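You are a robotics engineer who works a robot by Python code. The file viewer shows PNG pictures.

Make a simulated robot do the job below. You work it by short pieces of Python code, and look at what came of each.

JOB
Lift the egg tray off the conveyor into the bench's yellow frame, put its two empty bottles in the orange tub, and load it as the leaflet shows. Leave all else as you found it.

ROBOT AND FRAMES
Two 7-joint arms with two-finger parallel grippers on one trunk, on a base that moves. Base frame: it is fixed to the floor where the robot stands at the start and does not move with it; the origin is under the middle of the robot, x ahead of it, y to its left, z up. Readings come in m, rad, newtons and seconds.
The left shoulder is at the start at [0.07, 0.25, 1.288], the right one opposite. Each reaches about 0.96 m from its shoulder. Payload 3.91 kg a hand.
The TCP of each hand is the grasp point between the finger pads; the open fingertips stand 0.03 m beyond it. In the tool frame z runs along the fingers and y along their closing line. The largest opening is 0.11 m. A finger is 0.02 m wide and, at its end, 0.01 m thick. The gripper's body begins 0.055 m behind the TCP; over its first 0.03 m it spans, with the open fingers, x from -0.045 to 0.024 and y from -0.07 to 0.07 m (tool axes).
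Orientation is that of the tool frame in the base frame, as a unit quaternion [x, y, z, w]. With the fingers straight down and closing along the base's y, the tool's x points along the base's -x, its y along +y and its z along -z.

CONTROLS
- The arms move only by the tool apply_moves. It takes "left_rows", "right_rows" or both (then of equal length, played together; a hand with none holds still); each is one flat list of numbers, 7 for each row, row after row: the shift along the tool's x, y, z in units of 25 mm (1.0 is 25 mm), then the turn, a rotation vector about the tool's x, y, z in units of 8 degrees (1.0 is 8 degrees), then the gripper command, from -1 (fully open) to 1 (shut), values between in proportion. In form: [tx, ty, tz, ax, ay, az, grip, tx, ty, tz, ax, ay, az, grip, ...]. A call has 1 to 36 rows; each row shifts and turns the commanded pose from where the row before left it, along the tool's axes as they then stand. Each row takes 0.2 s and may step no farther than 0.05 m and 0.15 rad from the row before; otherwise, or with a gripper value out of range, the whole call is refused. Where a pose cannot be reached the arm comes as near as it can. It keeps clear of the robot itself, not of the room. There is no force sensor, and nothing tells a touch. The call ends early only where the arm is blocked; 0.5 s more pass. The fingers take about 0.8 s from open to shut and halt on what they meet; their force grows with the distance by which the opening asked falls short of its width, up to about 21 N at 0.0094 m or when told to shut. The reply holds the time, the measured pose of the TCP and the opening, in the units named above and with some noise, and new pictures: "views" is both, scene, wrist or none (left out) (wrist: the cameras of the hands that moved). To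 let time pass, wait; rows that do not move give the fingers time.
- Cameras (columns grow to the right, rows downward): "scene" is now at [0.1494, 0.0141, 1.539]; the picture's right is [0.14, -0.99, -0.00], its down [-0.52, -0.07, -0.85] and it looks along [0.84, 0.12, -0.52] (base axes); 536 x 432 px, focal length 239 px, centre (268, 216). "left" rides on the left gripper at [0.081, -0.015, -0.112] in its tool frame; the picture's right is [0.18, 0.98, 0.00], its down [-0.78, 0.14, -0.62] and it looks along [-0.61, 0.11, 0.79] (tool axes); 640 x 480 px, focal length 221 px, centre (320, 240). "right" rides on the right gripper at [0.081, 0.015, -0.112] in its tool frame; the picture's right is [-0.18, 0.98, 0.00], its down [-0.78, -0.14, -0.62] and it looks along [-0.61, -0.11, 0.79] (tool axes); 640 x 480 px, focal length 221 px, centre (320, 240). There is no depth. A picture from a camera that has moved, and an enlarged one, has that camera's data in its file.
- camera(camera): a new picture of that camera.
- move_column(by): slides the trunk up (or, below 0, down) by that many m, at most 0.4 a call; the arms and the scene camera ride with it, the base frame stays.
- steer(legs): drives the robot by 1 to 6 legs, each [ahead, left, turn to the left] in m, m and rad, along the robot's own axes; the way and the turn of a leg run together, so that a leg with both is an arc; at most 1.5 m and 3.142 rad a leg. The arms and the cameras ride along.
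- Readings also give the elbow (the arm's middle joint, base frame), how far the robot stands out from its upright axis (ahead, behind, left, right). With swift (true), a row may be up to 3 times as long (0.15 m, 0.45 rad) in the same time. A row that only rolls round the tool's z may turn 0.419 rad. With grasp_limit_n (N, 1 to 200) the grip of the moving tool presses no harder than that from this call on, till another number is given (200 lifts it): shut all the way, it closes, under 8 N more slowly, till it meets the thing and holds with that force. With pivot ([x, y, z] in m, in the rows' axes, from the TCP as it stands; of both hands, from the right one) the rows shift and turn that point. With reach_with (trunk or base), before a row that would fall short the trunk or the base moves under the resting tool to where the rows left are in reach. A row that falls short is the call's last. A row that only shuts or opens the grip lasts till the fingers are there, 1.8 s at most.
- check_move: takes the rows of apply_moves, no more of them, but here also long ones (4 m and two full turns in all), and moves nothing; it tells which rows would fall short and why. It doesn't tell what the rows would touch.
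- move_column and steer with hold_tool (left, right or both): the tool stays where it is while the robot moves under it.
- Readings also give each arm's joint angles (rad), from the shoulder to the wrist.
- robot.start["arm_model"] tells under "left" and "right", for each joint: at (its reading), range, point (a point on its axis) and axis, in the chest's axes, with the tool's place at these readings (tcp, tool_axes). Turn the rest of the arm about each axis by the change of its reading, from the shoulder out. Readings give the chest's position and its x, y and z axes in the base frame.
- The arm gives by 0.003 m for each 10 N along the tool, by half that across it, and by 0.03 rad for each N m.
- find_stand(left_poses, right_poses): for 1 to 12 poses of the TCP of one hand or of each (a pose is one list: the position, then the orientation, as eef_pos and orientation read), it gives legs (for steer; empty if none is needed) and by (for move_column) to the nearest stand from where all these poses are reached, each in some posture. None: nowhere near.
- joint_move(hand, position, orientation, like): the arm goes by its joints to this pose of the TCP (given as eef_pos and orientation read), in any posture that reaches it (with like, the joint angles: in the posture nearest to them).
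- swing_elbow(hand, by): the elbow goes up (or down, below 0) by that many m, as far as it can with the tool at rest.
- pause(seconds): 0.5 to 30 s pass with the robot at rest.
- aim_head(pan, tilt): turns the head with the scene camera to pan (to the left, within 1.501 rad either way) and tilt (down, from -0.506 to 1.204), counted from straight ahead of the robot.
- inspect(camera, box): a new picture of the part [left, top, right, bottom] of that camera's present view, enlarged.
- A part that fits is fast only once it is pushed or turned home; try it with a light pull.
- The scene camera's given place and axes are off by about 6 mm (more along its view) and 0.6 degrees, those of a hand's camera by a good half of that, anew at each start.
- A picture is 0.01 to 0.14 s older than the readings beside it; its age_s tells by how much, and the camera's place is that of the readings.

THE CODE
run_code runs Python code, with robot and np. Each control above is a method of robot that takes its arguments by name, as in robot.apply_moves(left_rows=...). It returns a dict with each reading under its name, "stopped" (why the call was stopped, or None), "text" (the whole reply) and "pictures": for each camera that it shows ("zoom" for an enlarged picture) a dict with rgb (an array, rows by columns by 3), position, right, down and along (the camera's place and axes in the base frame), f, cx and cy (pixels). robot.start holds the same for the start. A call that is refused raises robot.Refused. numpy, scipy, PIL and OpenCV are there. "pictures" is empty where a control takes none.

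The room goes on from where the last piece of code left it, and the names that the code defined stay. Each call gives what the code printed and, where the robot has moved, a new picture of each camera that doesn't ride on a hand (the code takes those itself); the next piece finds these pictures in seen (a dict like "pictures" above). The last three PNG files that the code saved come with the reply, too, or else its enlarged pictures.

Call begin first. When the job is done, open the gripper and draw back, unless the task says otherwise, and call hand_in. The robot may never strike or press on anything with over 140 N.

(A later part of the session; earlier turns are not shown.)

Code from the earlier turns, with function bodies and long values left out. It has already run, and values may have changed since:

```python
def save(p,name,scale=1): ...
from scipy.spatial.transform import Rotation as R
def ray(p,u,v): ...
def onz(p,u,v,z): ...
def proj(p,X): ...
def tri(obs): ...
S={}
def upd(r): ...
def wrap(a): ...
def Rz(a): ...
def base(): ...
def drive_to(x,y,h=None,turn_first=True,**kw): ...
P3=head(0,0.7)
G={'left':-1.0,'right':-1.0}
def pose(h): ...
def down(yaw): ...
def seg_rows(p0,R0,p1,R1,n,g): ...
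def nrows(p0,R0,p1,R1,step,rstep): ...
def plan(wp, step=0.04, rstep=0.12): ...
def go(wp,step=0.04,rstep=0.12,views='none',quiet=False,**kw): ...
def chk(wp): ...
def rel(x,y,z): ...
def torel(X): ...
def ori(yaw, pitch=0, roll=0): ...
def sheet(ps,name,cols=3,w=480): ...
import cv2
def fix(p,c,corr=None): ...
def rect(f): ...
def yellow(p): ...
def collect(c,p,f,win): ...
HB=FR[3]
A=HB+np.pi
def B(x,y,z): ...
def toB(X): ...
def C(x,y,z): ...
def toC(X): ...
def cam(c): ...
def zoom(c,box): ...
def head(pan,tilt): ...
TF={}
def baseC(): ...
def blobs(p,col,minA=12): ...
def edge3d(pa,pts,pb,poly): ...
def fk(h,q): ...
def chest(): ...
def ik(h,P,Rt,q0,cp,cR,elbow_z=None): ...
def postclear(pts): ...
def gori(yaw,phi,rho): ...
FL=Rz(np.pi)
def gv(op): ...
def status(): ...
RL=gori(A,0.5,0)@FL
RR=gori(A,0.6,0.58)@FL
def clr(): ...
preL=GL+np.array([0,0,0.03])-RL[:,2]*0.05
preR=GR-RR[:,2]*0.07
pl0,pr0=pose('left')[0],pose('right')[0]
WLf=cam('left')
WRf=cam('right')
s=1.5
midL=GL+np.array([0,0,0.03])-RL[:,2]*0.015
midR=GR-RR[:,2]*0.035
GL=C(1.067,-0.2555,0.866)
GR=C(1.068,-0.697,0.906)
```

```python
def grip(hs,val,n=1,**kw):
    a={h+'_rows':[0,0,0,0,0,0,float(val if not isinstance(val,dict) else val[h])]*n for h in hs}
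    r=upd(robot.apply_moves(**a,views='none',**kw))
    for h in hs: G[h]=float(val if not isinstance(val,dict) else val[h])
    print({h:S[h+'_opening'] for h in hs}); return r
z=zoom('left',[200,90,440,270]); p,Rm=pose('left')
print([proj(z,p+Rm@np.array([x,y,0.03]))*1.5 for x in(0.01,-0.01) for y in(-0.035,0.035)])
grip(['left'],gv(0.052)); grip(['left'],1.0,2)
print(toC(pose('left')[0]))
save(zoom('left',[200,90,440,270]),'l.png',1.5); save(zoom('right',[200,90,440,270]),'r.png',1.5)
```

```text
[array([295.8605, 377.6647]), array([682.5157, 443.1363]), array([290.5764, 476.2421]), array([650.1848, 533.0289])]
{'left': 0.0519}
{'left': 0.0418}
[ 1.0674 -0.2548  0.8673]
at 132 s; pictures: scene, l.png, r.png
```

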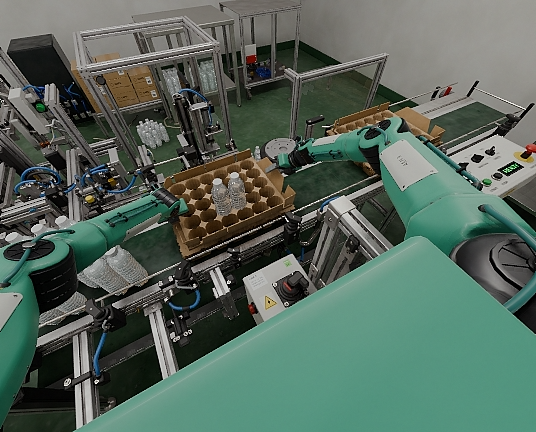

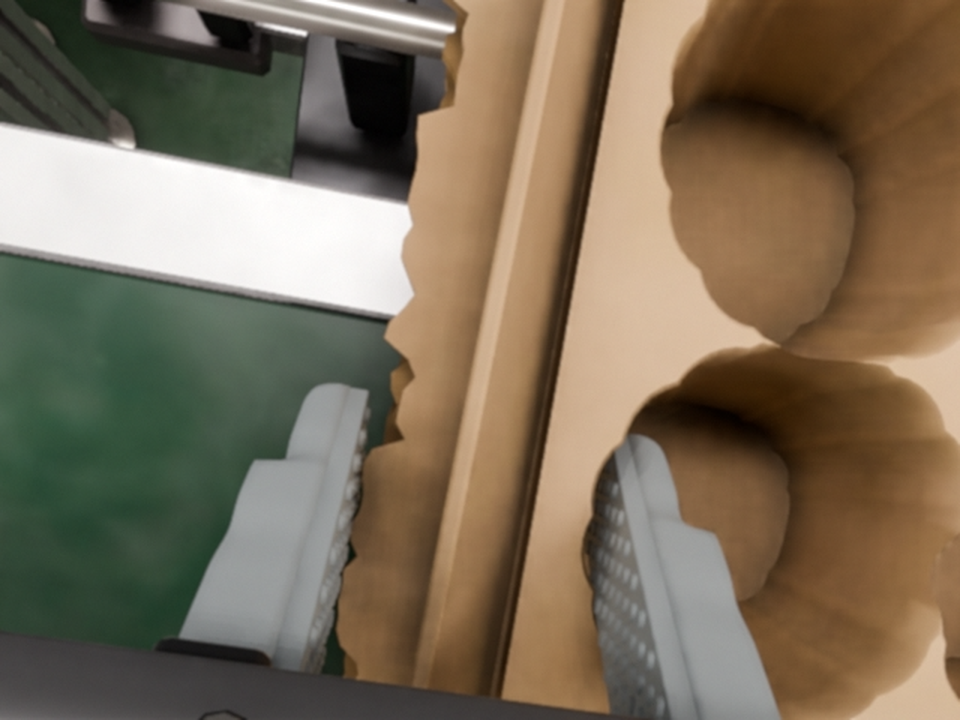

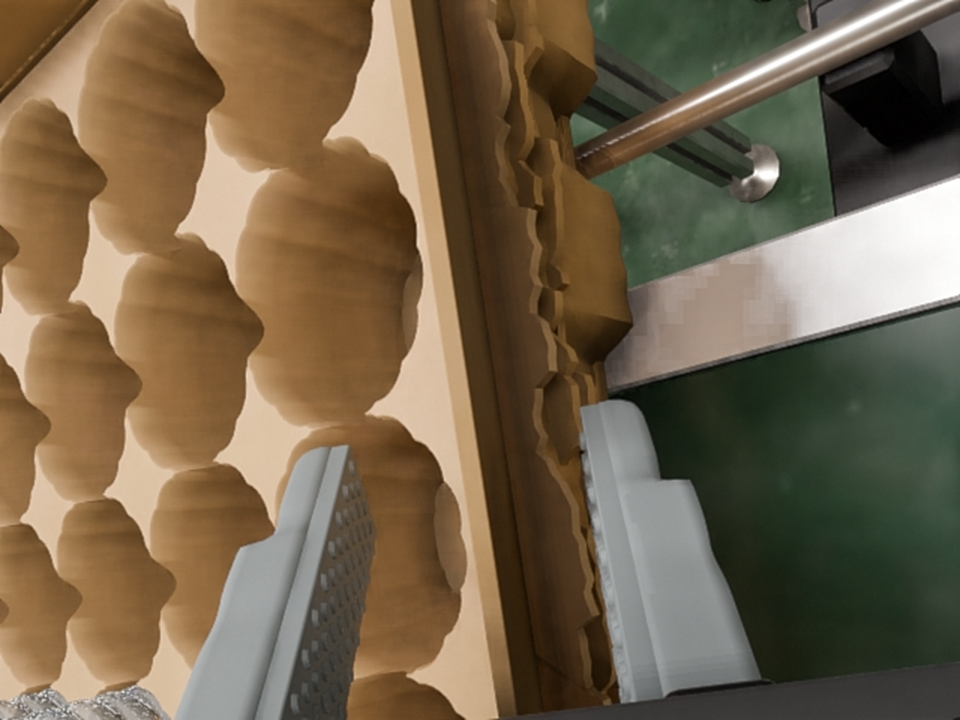

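```python
grip(['right'],gv(0.015)); grip(['right'],gv(0.007)); grip(['right'],1.0,2)
print(toC(pose('left')[0]),toC(pose('right')[0]))
Lg0=zoom('left',[200,90,440,270]); Rg0=zoom('right',[200,90,440,270])
HL0,HR0=pose('left'),pose('right')
def both(d,step=0.01,**kw):
    return go({h:[(pose(h)[0]+np.array(d),None)] for h in('left','right')},step=step,**kw)
r=both([0,0,0.02],step=0.005); status()
Lg1=zoom('left',[200,90,440,270]); Rg1=zoom('right',[200,90,440,270])
sheet([Lg0,Rg0,Lg1,Rg1],'s.png',2,640)
save(zoom('scene',[150,130,330,275]),'a1.png',2)
```

```text
{'right': 0.015}
{'right': 0.0076}
{'right': 0.0026}
[ 1.0668 -0.2543  0.8679] [ 1.0704 -0.6979  0.905 ]
left at [1.0662 0.2545 0.8862] err [-0.0005 -0.0004 -0.0017] rot [-0.001  -0.0042 -0.0007] open 0.0419
right at [ 1.2689 -0.1414  0.9257] err [-0.0013 -0.0021  0.0007] rot [0. 0. 0.] open 0.0026
L q [1.257, 0.002, -1.979, 0.749, 1.143, -0.766, -2.026] elbow [ 0.7299 -0.0369  1.2346] | R q [1.333, 0.693, -2.19, 0.782, 0.049, 0.52, -0.757] elbow [ 0.6571 -0.7557  1.2802] chest z 1.3667
at 135 s; pictures: scene, s.png, a1.png
```

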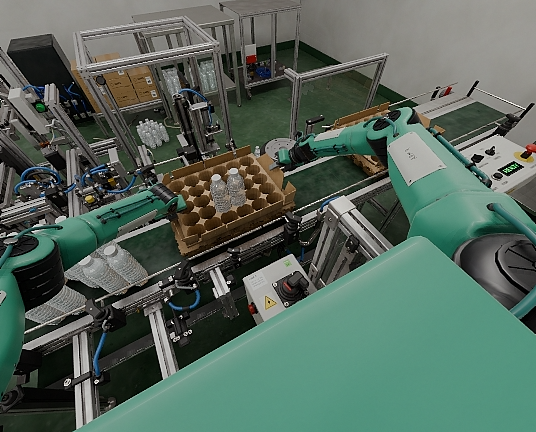

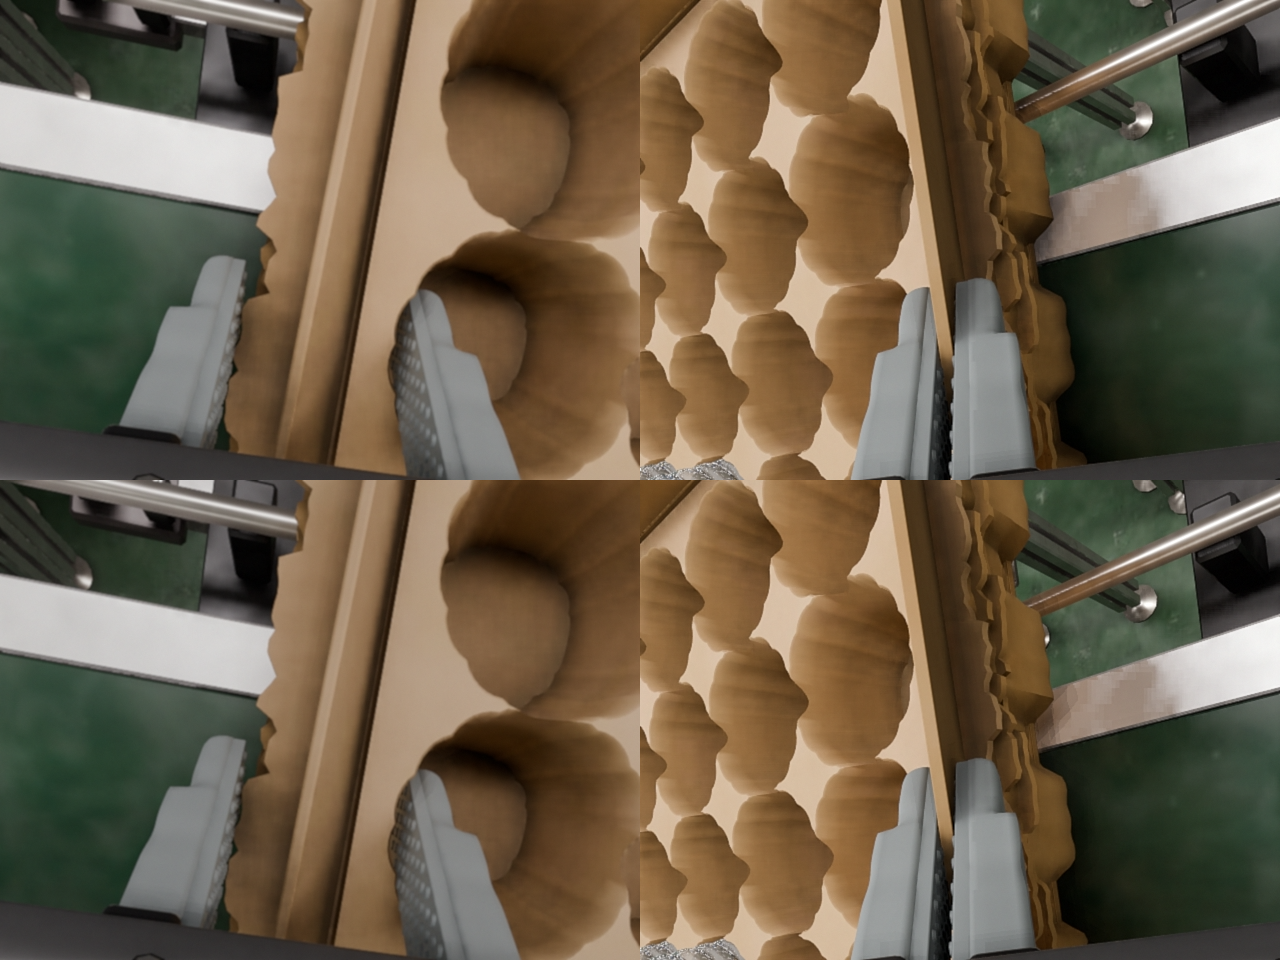

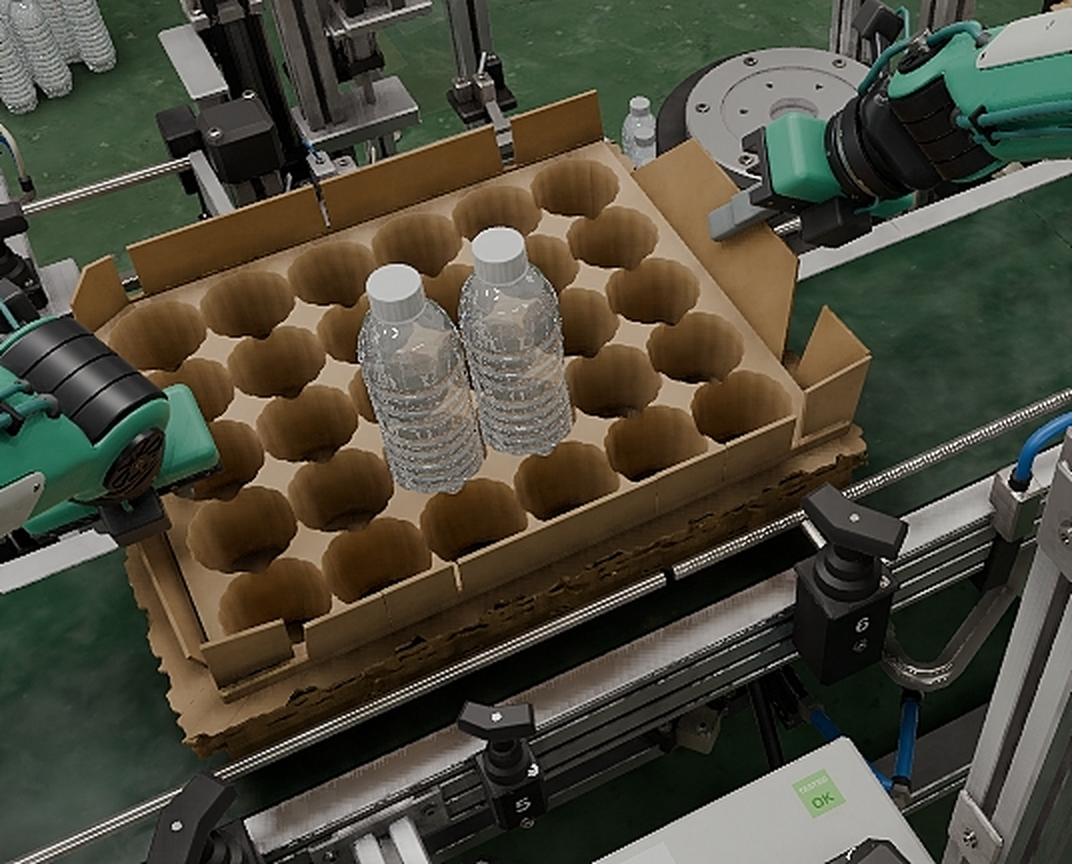

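```python
def relLR():
    pl,Rl=pose('left');pr,Rr=pose('right'); return Rl.T@(pr-pl),np.linalg.norm(pr-pl)
print(relLR())
r=both([0,0,0.10],step=0.012); status()
upd(robot.move_column(by=0.125)); status(); print(relLR())
Lg1=zoom('left',[200,90,440,270]); Rg1=zoom('right',[200,90,440,270])
sheet([Lg0,Rg0,Lg1,Rg1],'s.png',2,640)
out,cur,g=plan({h:[(pose(h)[0]+C(-0.03,0.08,0.2),None)] for h in('left','right')},0.02)
print(robot.check_move(**{h+'_rows':[float(x) for row in out[h] for x in row] for h in out})['text'])
```

```text
(array([ 0.0174,  0.445 , -0.0323]), np.float64(0.4465247473544999))
left at [1.0661 0.2554 0.9868] err [-0.0001  0.0009  0.0006] rot [-0.0005 -0.0001  0.0019] open 0.0419
right at [ 1.2683 -0.1407  1.0271] err [-0.0006  0.0007  0.0014] rot [-0.002  -0.0027  0.0007] open 0.0026
L q [1.452, 0.098, -1.981, 1.012, 1.197, -0.892, -1.953] elbow [0.7483 0.0056 1.308 ] | R q [1.587, 0.81, -2.26, 1.033, -0.197, 0.48, -0.485] elbow [ 0.6392 -0.7915  1.3548] chest z 1.363
L q [1.452, 0.096, -1.991, 1.012, 1.201, -0.885, -1.948] elbow [0.7484 0.0048 1.4343] | R q [1.573, 0.813, -2.238, 1.03, -0.22, 0.482, -0.475] elbow [ 0.6355 -0.7966  1.4767] chest z 1.489
(array([ 0.0182,  0.4439, -0.0333]), np.float64(0.4455039618230123))
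every row is in reach
at 139 s; pictures: scene, s.png
```

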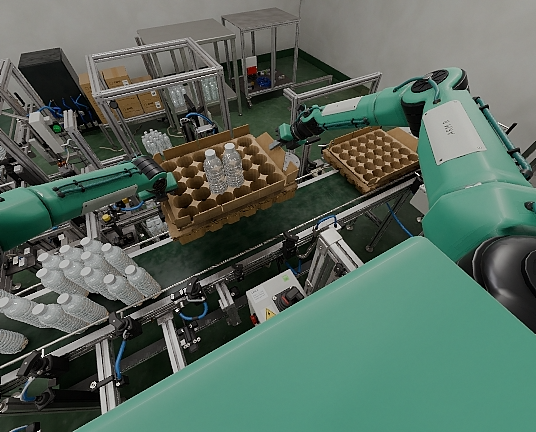

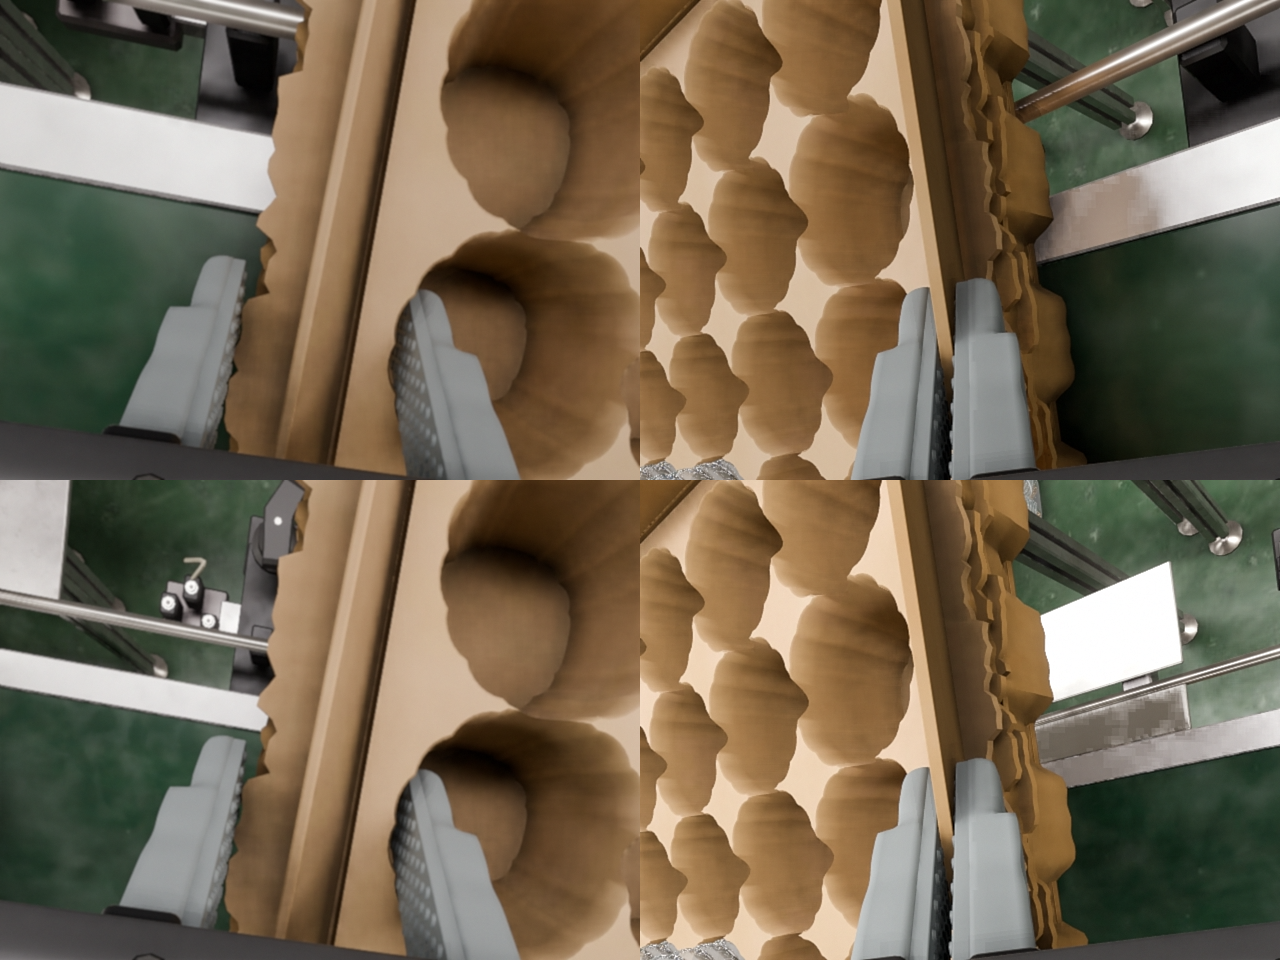

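```python
r=both(C(-0.03,0.08,0.2),step=0.015); status(); print(relLR(),toC(pose('left')[0]),toC(pose('right')[0]))
if not r['stopped'] and pose('left')[0][2]>1.3:
    r=upd(robot.steer(legs=[[-0.55,0,0]])); print(baseC()); status()
Lg1=zoom('left',[200,90,440,270]); Rg1=zoom('right',[200,90,440,270])
sheet([Lg0,Rg0,Lg1,Rg1],'s.png',2,640)
Q=head(0,0.5)
print(toB(onz(fix(P3,'scene'),222/2,724/2,0)),toC(onz(fix(P3,'scene'),222/2,724/2,0)))
```

```text
left at [1.0029 0.3122 1.3142] err [-0.0009  0.0004  0.0042] rot [0.0006 0.0017 0.0048] open 0.0419
right at [ 1.2081 -0.0828  1.3527] err [ 0.0012 -0.0002  0.0018] rot [-0.0022 -0.0009  0.0014] open 0.0026
L q [1.766, 0.391, -1.887, 1.429, 1.33, -1.117, -1.99] elbow [0.7219 0.1183 1.5563] | R q [1.983, 0.922, -2.22, 1.442, -0.906, 0.546, 0.333] elbow [ 0.5884 -0.8242  1.5825] chest z 1.4899
(array([ 0.0168,  0.4453, -0.0319]), np.float64(0.44678215049395154)) [ 1.0358 -0.1744  1.3142] [ 1.0405 -0.6195  1.3527]
[-0.2727 -0.2609 -0.0116]
L q [1.765, 0.389, -1.887, 1.426, 1.332, -1.115, -1.993] elbow [0.177  0.1155 1.5574] | R q [1.981, 0.92, -2.218, 1.44, -0.906, 0.546, 0.333] elbow [ 0.0361 -0.8236  1.5819] chest z 1.4902
[-0.075   0.9288  0.    ] [-1.1765 -0.2072  0.    ]
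at 147 s; pictures: scene, s.png
```

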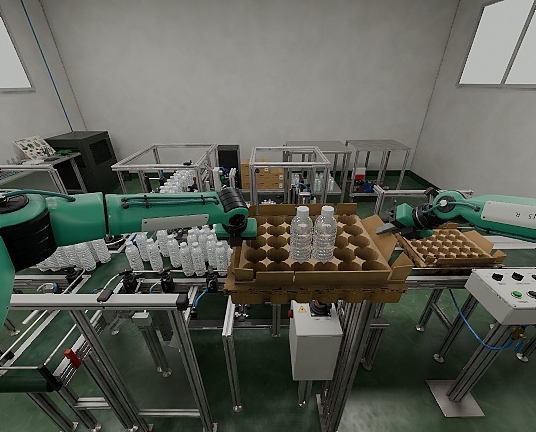

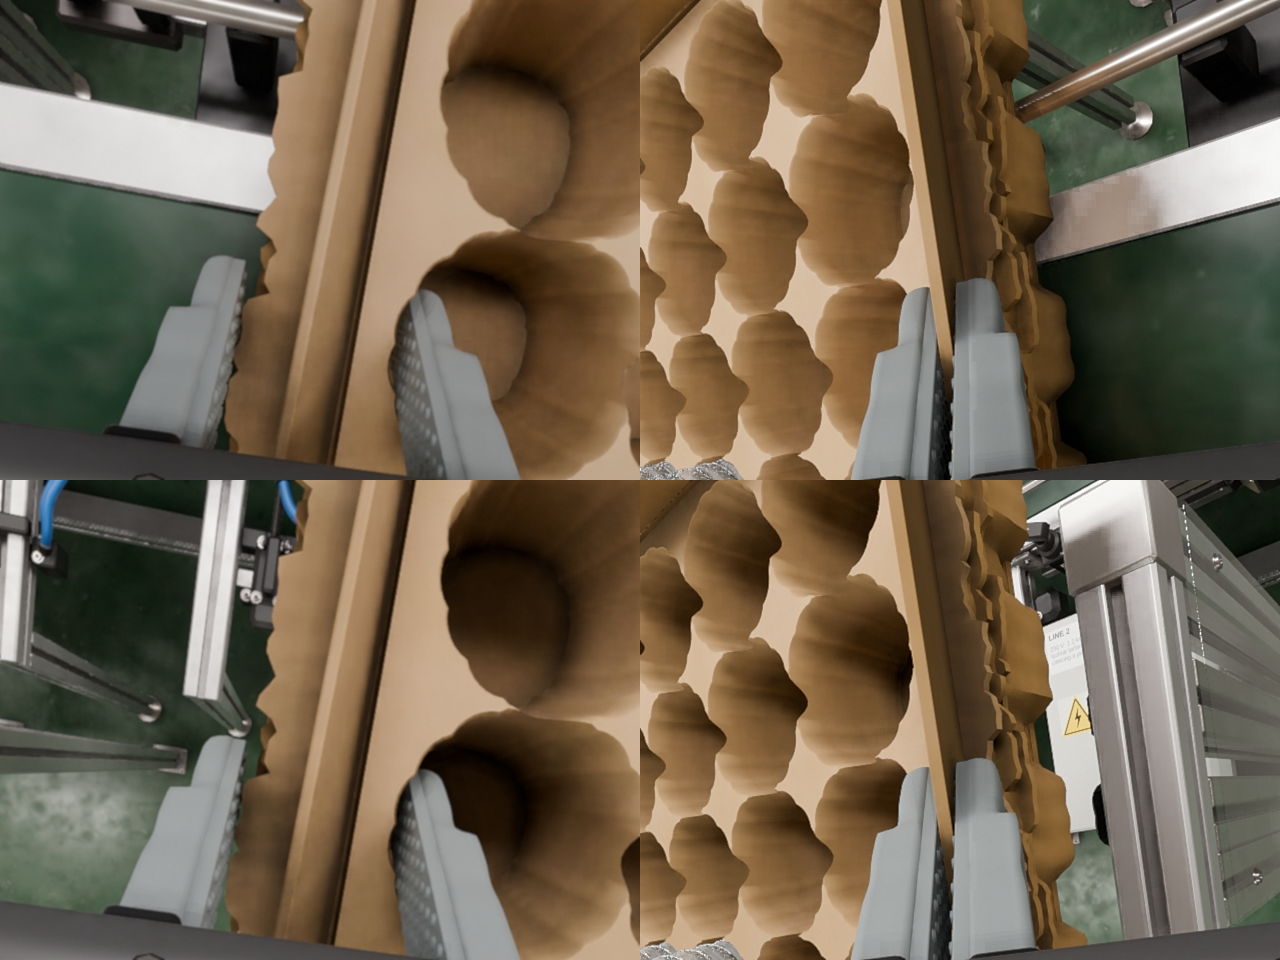

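```python
r=upd(robot.steer(legs=[[-0.07,0,0],[0,0,1.58]])); print(baseC()); status()
a=r['pictures']['scene']
Lg1=zoom('left',[200,90,440,270]); Rg1=zoom('right',[200,90,440,270])
sheet([Lg0,Rg0,Lg1,Rg1],'s.png',2,640)
```

```text
[-0.3365 -0.26    1.5784]
L q [1.766, 0.391, -1.887, 1.429, 1.33, -1.117, -1.99] elbow [-0.727   0.1732  1.5578] | R q [1.983, 0.922, -2.218, 1.443, -0.906, 0.545, 0.333] elbow [0.2156 0.0489 1.5828] chest z 1.4908
at 152 s; pictures: scene, s.png
```

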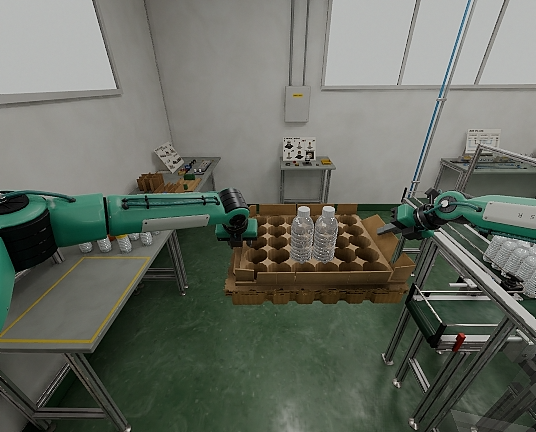

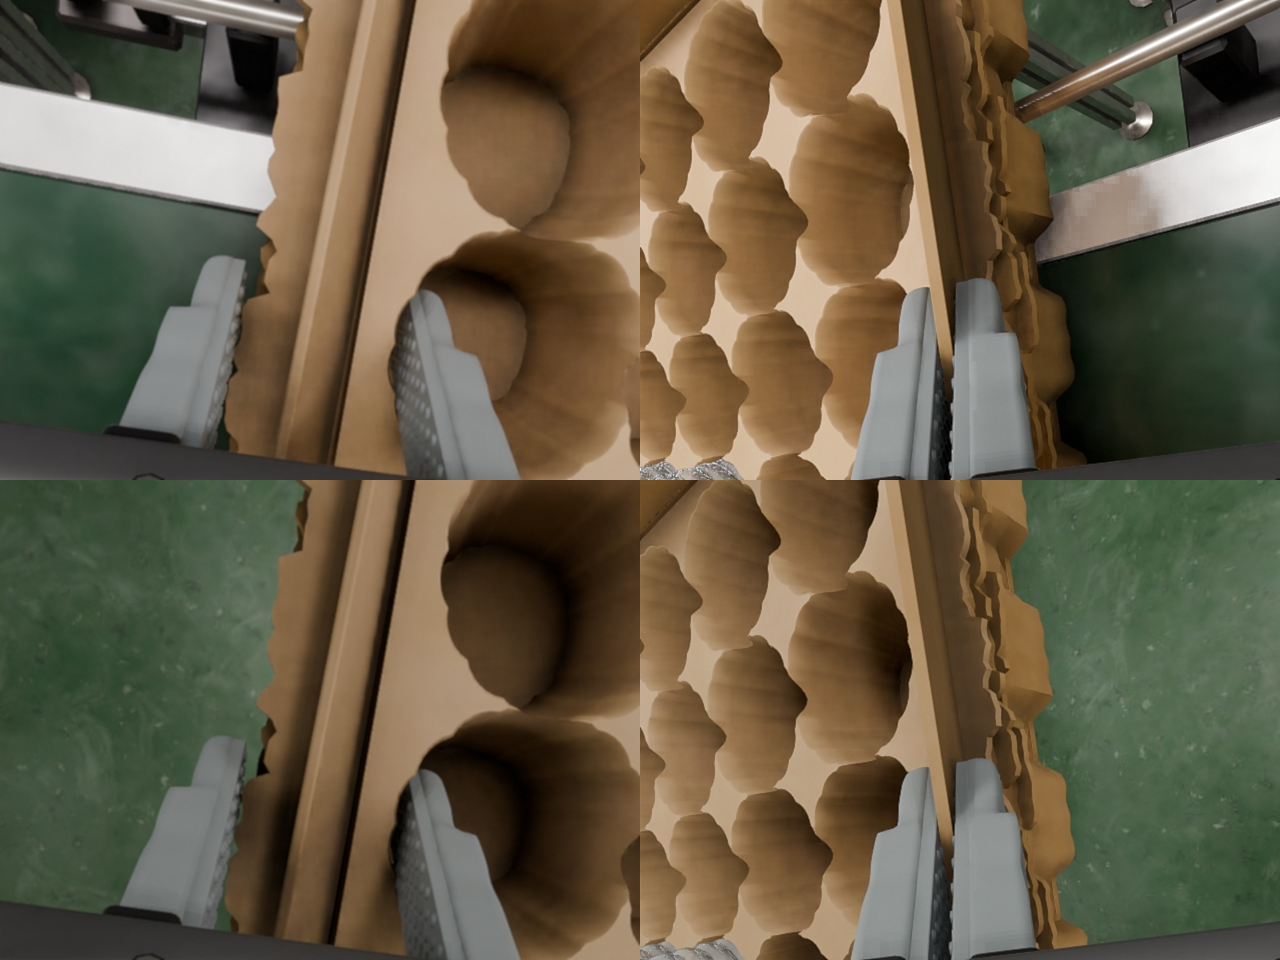

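```python
def baseB(): b=base(); return np.r_[toB([b[0],b[1],0])[:2],wrap(b[2]-HB)]
T0p=C(1.073,-0.4645,0.863); T0R=Rz(A+0.004)
TinH={h:(H[1].T@(T0p-H[0]),H[1].T@T0R) for h,H in(('left',HL0),('right',HR0))}
def tray_by(h):
    p,Rm=pose(h); return p+Rm@TinH[h][0],Rm@TinH[h][1]
X=C(-0.34,0.52,0); drive_to(X[0],X[1],wrap(HB),turn_first=False); print(baseB())
X=B(-0.76,0.205,0); drive_to(X[0],X[1],HB); print(baseB())
for h in TinH: p,Rm=tray_by(h); print(toB(p),R.from_matrix(Rz(-HB)@Rm).as_rotvec())
Q=head(-0.15,0.75); save(Q,'a1.png',2)
Lg1=zoom('left',[200,90,440,270]); Rg1=zoom('right',[200,90,440,270])
sheet([Lg0,Rg0,Lg1,Rg1],'s.png',2,640)
```

```text
base [-0.5451  0.3024 -2.577 ]
[-0.9017  0.2056  0.096 ]
base [-0.6743  0.2368 -2.668 ]
[-0.7568  0.2058  0.005 ]
[0.0062 0.0895 1.3084] [-0.0025  0.0001  0.0139]
[0.0036 0.0887 1.3089] [-0.0045  0.0004  0.0133]
at 165 s; pictures: scene, a1.png, s.png
```

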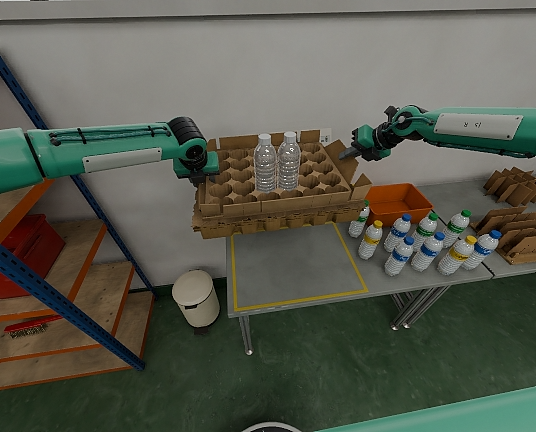

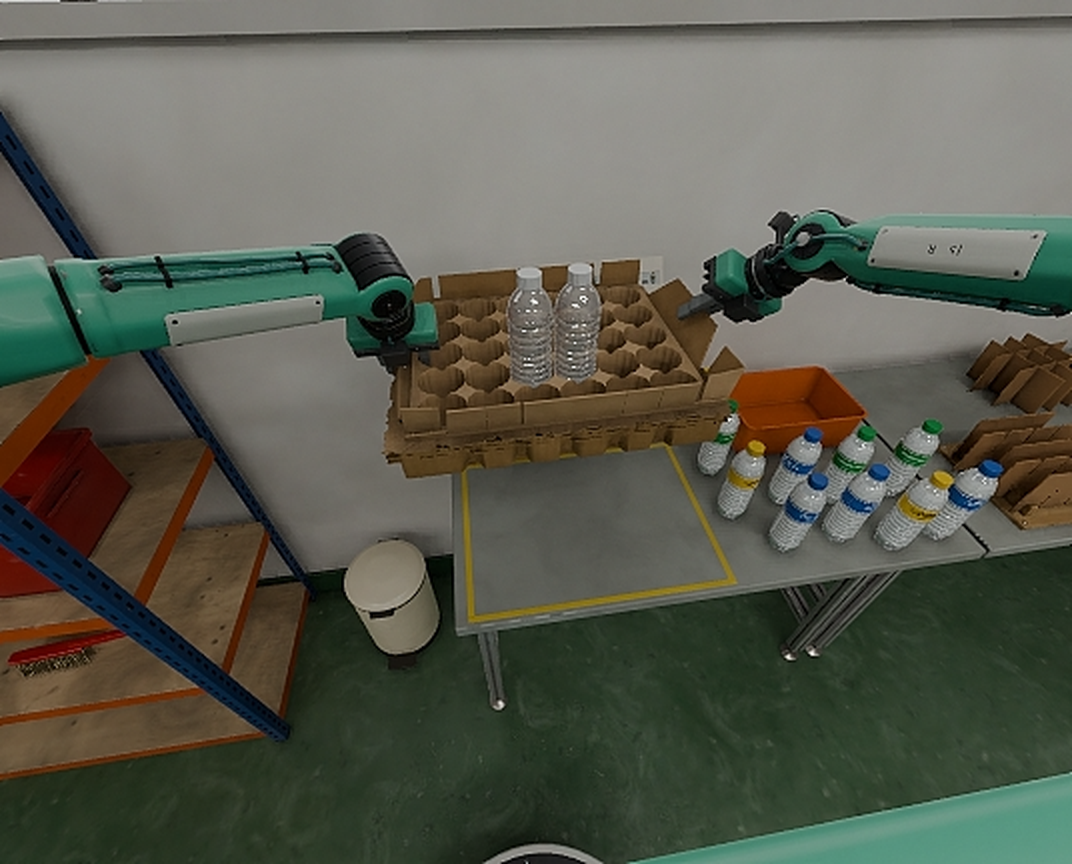

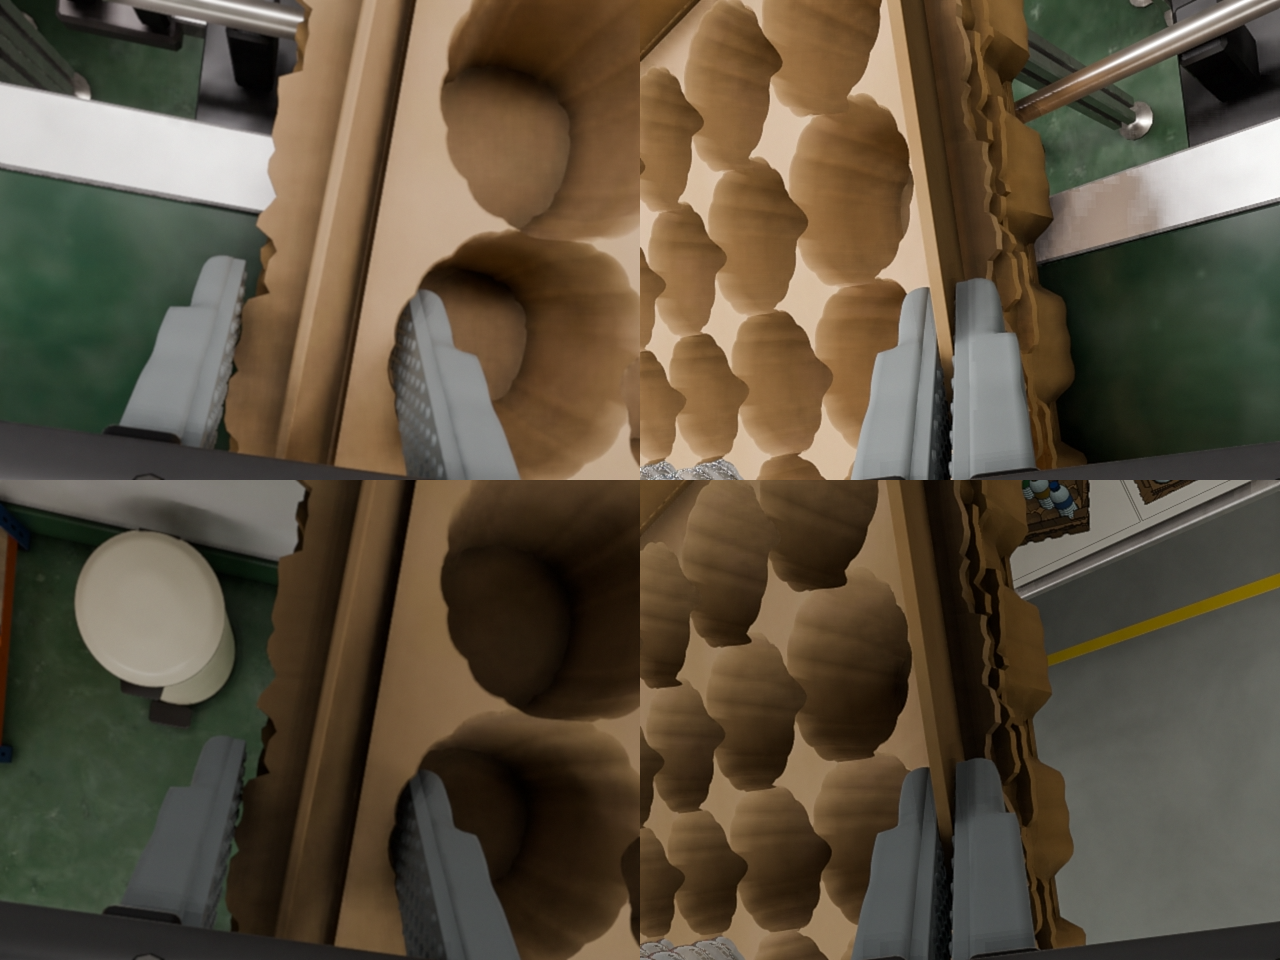

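```python
def tray_now():
    (p1,R1),(p2,R2)=tray_by('left'),tray_by('right')
    d=pose('left')[0]-pose('right')[0]; d0=HL0[0]-HR0[0]
    yaw=wrap(np.arctan2(d[1],d[0])-np.arctan2(d0[1],d0[0])+A+0.004-HB)
    return toB((p1+p2)/2),yaw
def tray_to(x,y,z,step=0.012,rot=True):
    c,yaw=tray_now(); Rr=Rz(-yaw if rot else 0); c0=B(*c); c1=B(x,y,z)
    r=go({h:[(c1+Rr@(pose(h)[0]-c0),Rr@pose(h)[1])] for h in('left','right')},step=step,quiet=True); print(tray_now(),relLR()); return r
upd(robot.move_column(by=-0.115)); print(tray_now())
r=tray_to(0.005,0.085,1.05,0.015); status()
r=tray_to(0.005,0.085,0.94,0.012); status()
Q=cam('scene'); save(zoom('scene',[180,185,420,345]),'a1.png',2)
save(cam('left'),'l.png',1.5); save(cam('right'),'r.png',1.5)
```

```text
(array([0.0023, 0.0895, 1.196 ]), np.float64(0.009659034582529369))
right at [-1.5122  0.2099  1.0891] err [-0.0009 -0.0014 -0.0044] rot [0.0022 0.0036 0.0011] open 0.0026
(array([0.0064, 0.085 , 1.046 ]), np.float64(-0.0007493551080921534)) (array([ 0.0156,  0.4444, -0.0326]), np.float64(0.4458543484143673))
L q [1.555, 0.328, -1.967, 1.314, 1.162, -0.948, -1.913] elbow [-0.9453  0.1541  1.3647] | R q [1.653, 0.899, -2.121, 1.354, -0.873, 0.368, 0.155] elbow [-0.8289  1.0651  1.3894] chest z 1.3762
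(array([0.0042, 0.0854, 0.9422]), np.float64(0.004697365927343711)) (array([ 0.0162,  0.4443, -0.0316]), np.float64(0.44568120893750945))
L q [1.4, 0.265, -2.014, 1.169, 1.065, -0.82, -1.871] elbow [-0.9436  0.1775  1.294 ] | R q [1.377, 0.846, -1.958, 1.215, -0.81, 0.312, -0.037] elbow [-0.8352  1.0512  1.3122] chest z 1.3725
at 172 s; pictures: scene, a1.png, l.png, r.png
```

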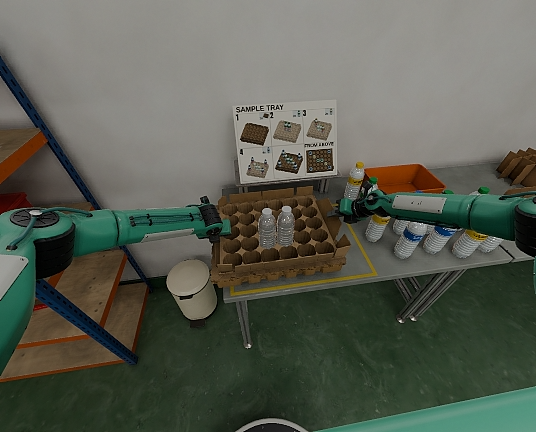

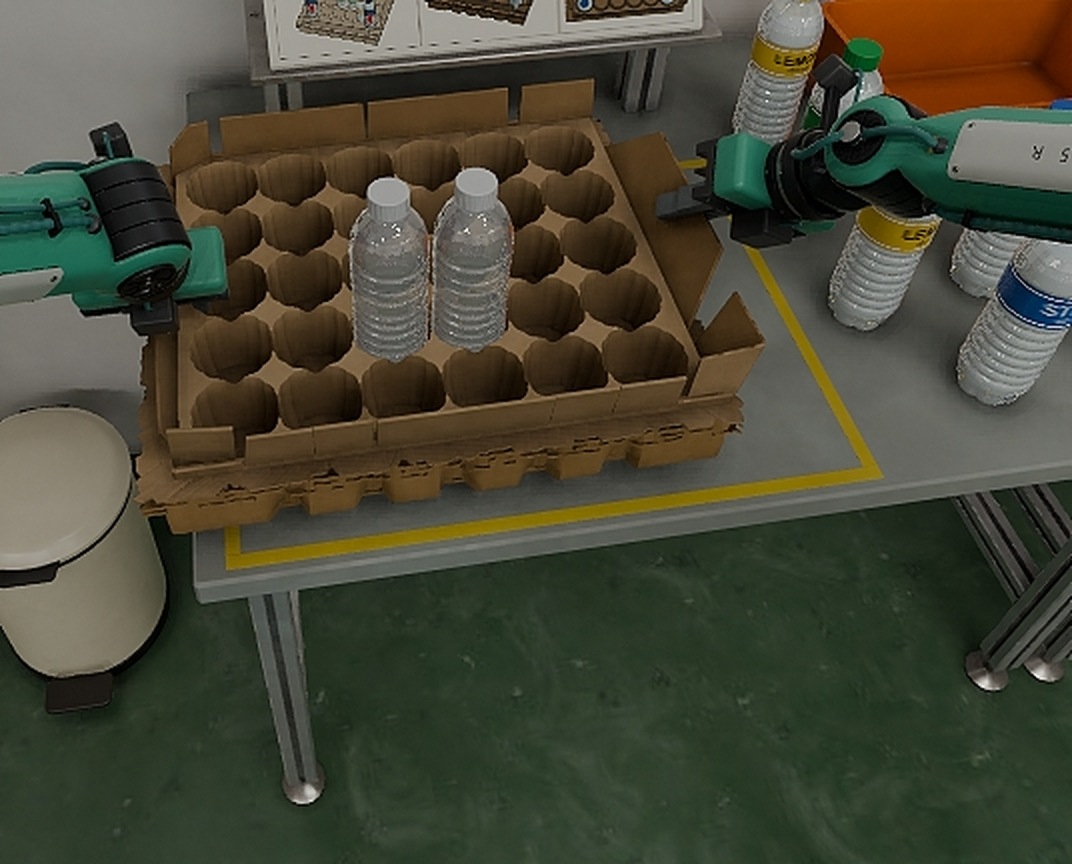

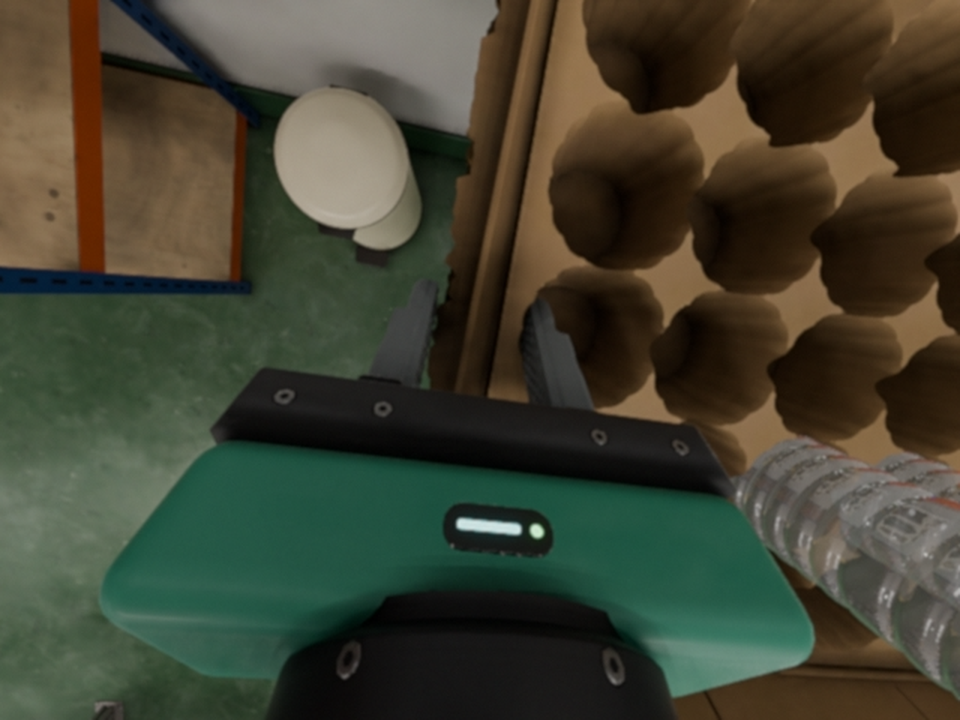

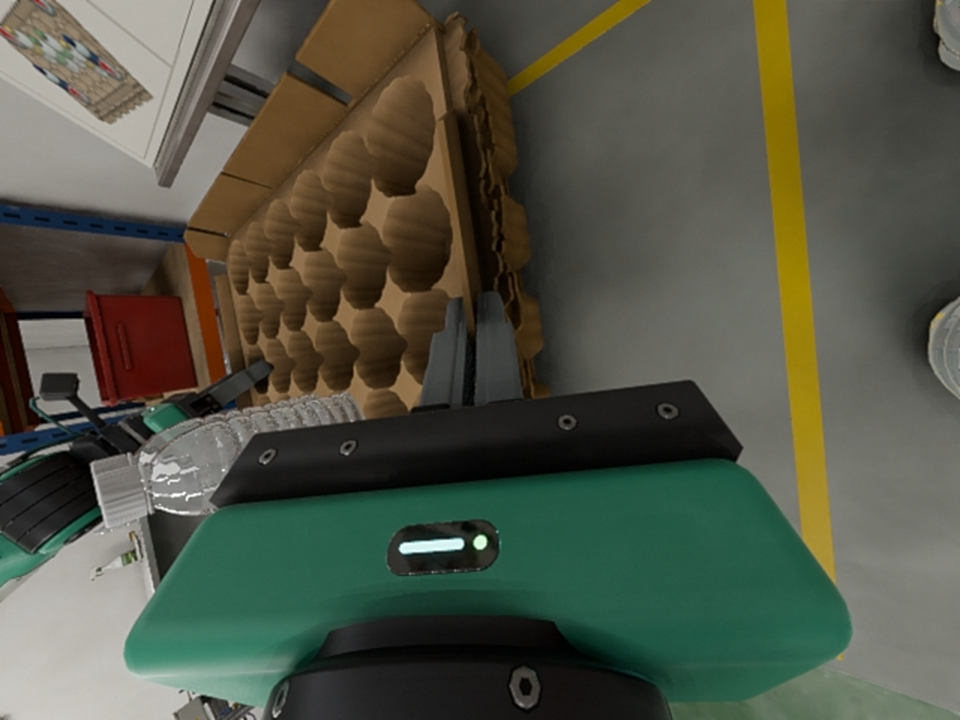

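```python
r=tray_to(0.005,0.075,0.917,0.008)
def graydiff(a,b,box):
    A_=cv2.cvtColor(a['rgb'],cv2.COLOR_RGB2GRAY)[box[1]:box[3],box[0]:box[2]].astype(np.float32);B_=cv2.cvtColor(b['rgb'],cv2.COLOR_RGB2GRAY)[box[1]:box[3],box[0]:box[2]].astype(np.float32)
    return np.round(cv2.phaseCorrelate(A_,B_,cv2.createHanningWindow(A_.shape[::-1],cv2.CV_32F))[0],2)
refS=zoom('scene',[230,230,330,300]); 
for k in range(4):
    z0=[pose(h)[0][2] for h in('left','right')]
    go({h:[(pose(h)[0]+[0,0,-0.003],None)] for h in('left','right')},quiet=True)
    zs=zoom('scene',[230,230,330,300])
    print(k,np.array([pose(h)[0][2] for h in('left','right')])-z0,tray_now(),graydiff(refS,zs,(60,60,460,300)))
save(zoom('scene',[200,225,360,305]),'a1.png',2); save(cam('right'),'r.png',1.5)
```

```text
(array([0.0048, 0.075 , 0.9166]), np.float64(-0.0034668925879874912)) (array([ 0.0135,  0.4445, -0.0305]), np.float64(0.44570919891785943))
0 [-0.0037 -0.0012] (array([0.0055, 0.0755, 0.9137]), np.float64(-0.0023580831646636824)) [-0.85  1.76]
1 [-0.0001 -0.0019] (array([0.0046, 0.0747, 0.9125]), np.float64(-0.00538976866055263)) [-1.08  2.18]
2 [ 0.     -0.0001] (array([0.0047, 0.0747, 0.9128]), np.float64(-0.005391531838100594)) [-0.92  1.83]
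3 [ 0.     -0.0015] (array([0.0053, 0.075 , 0.9122]), np.float64(-0.0027750817712219877)) [-1.28  1.53]
at 176 s; pictures: scene, a1.png, r.png
```

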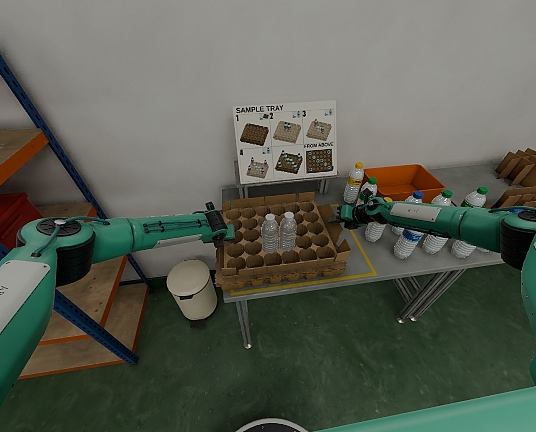

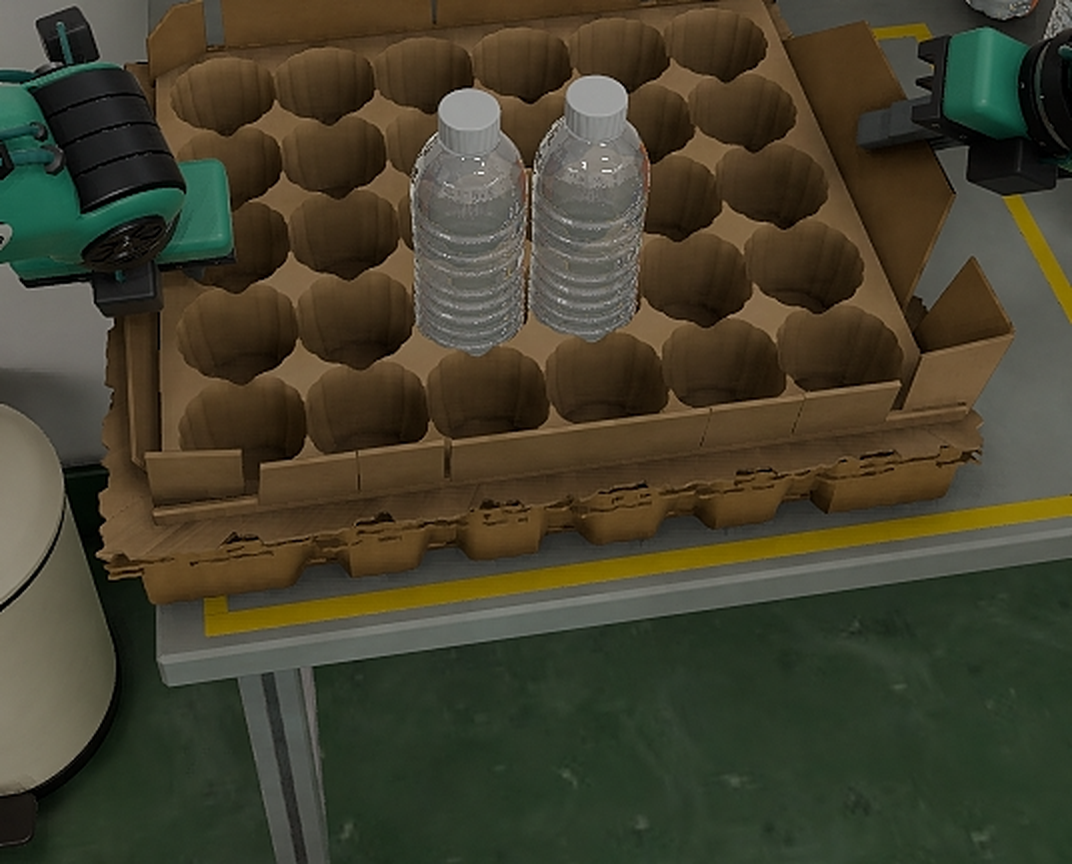

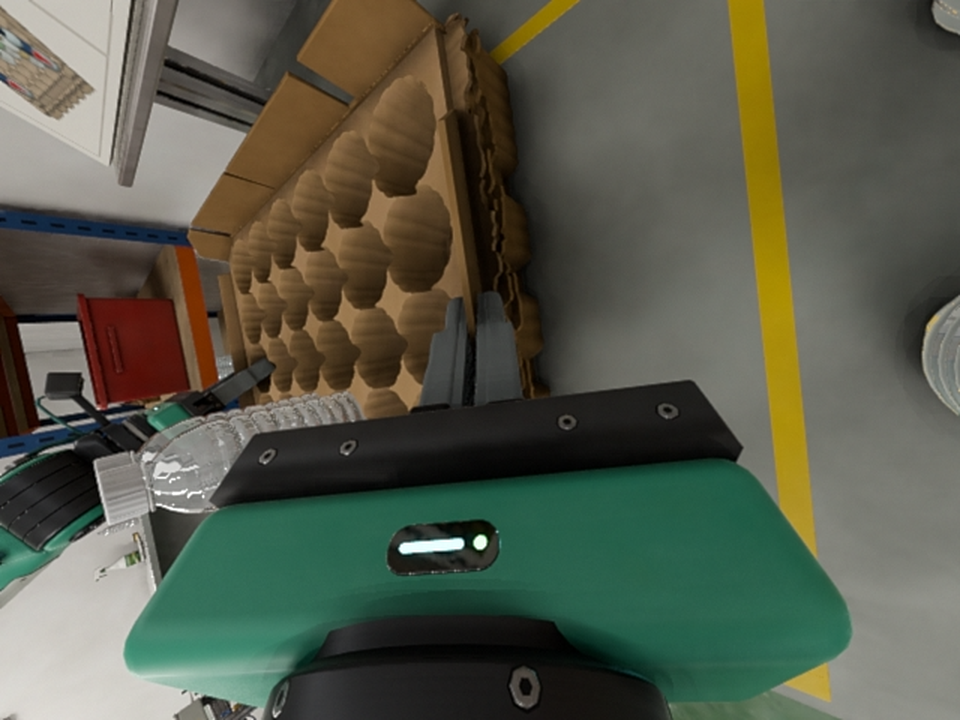

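```python
go({h:[(pose(h)[0]+[0,0,0.001],None)] for h in('left','right')},quiet=True)
grip(['right'],gv(0.022))
p,Rm=pose('right')
r=go({'right':[(p-Rm[:,2]*0.05+[0,0,0.008],None),(p-Rm[:,2]*0.06+[0,0,0.16],None)]},step=0.015)
r=go({'right':[(B(-0.1,-0.2,1.25),gori(HB,0.3,0.1)@FL)]},step=0.03,rstep=0.1); status()
Q=cam('scene'); ZT=zoom('scene',[205,175,385,320]); save(ZT,'a1.png',2); save(cam('right'),'r.png',1.5)
print(toB(tray_by('left')[0]))
```

```text
{'right': 0.0216}
right at [-1.4972  0.2602  1.1513] err [-0.      0.0007 -0.0001] rot [0. 0. 0.] open 0.0216
right at [-1.4435  0.3     1.2478] err [ 0.0001 -0.0022 -0.0022] rot [-0.003  -0.0005 -0.0039] open 0.0216
L q [1.326, 0.202, -2.014, 1.047, 1.049, -0.778, -1.902] elbow [-0.9461  0.2017  1.2754] | R q [2.086, 1.028, -2.157, 1.632, -1.389, 1.11, 0.55] elbow [-0.7627  1.0983  1.4786] chest z 1.3801
[0.0057 0.0757 0.9126]
at 184 s; pictures: scene, a1.png, r.png
```

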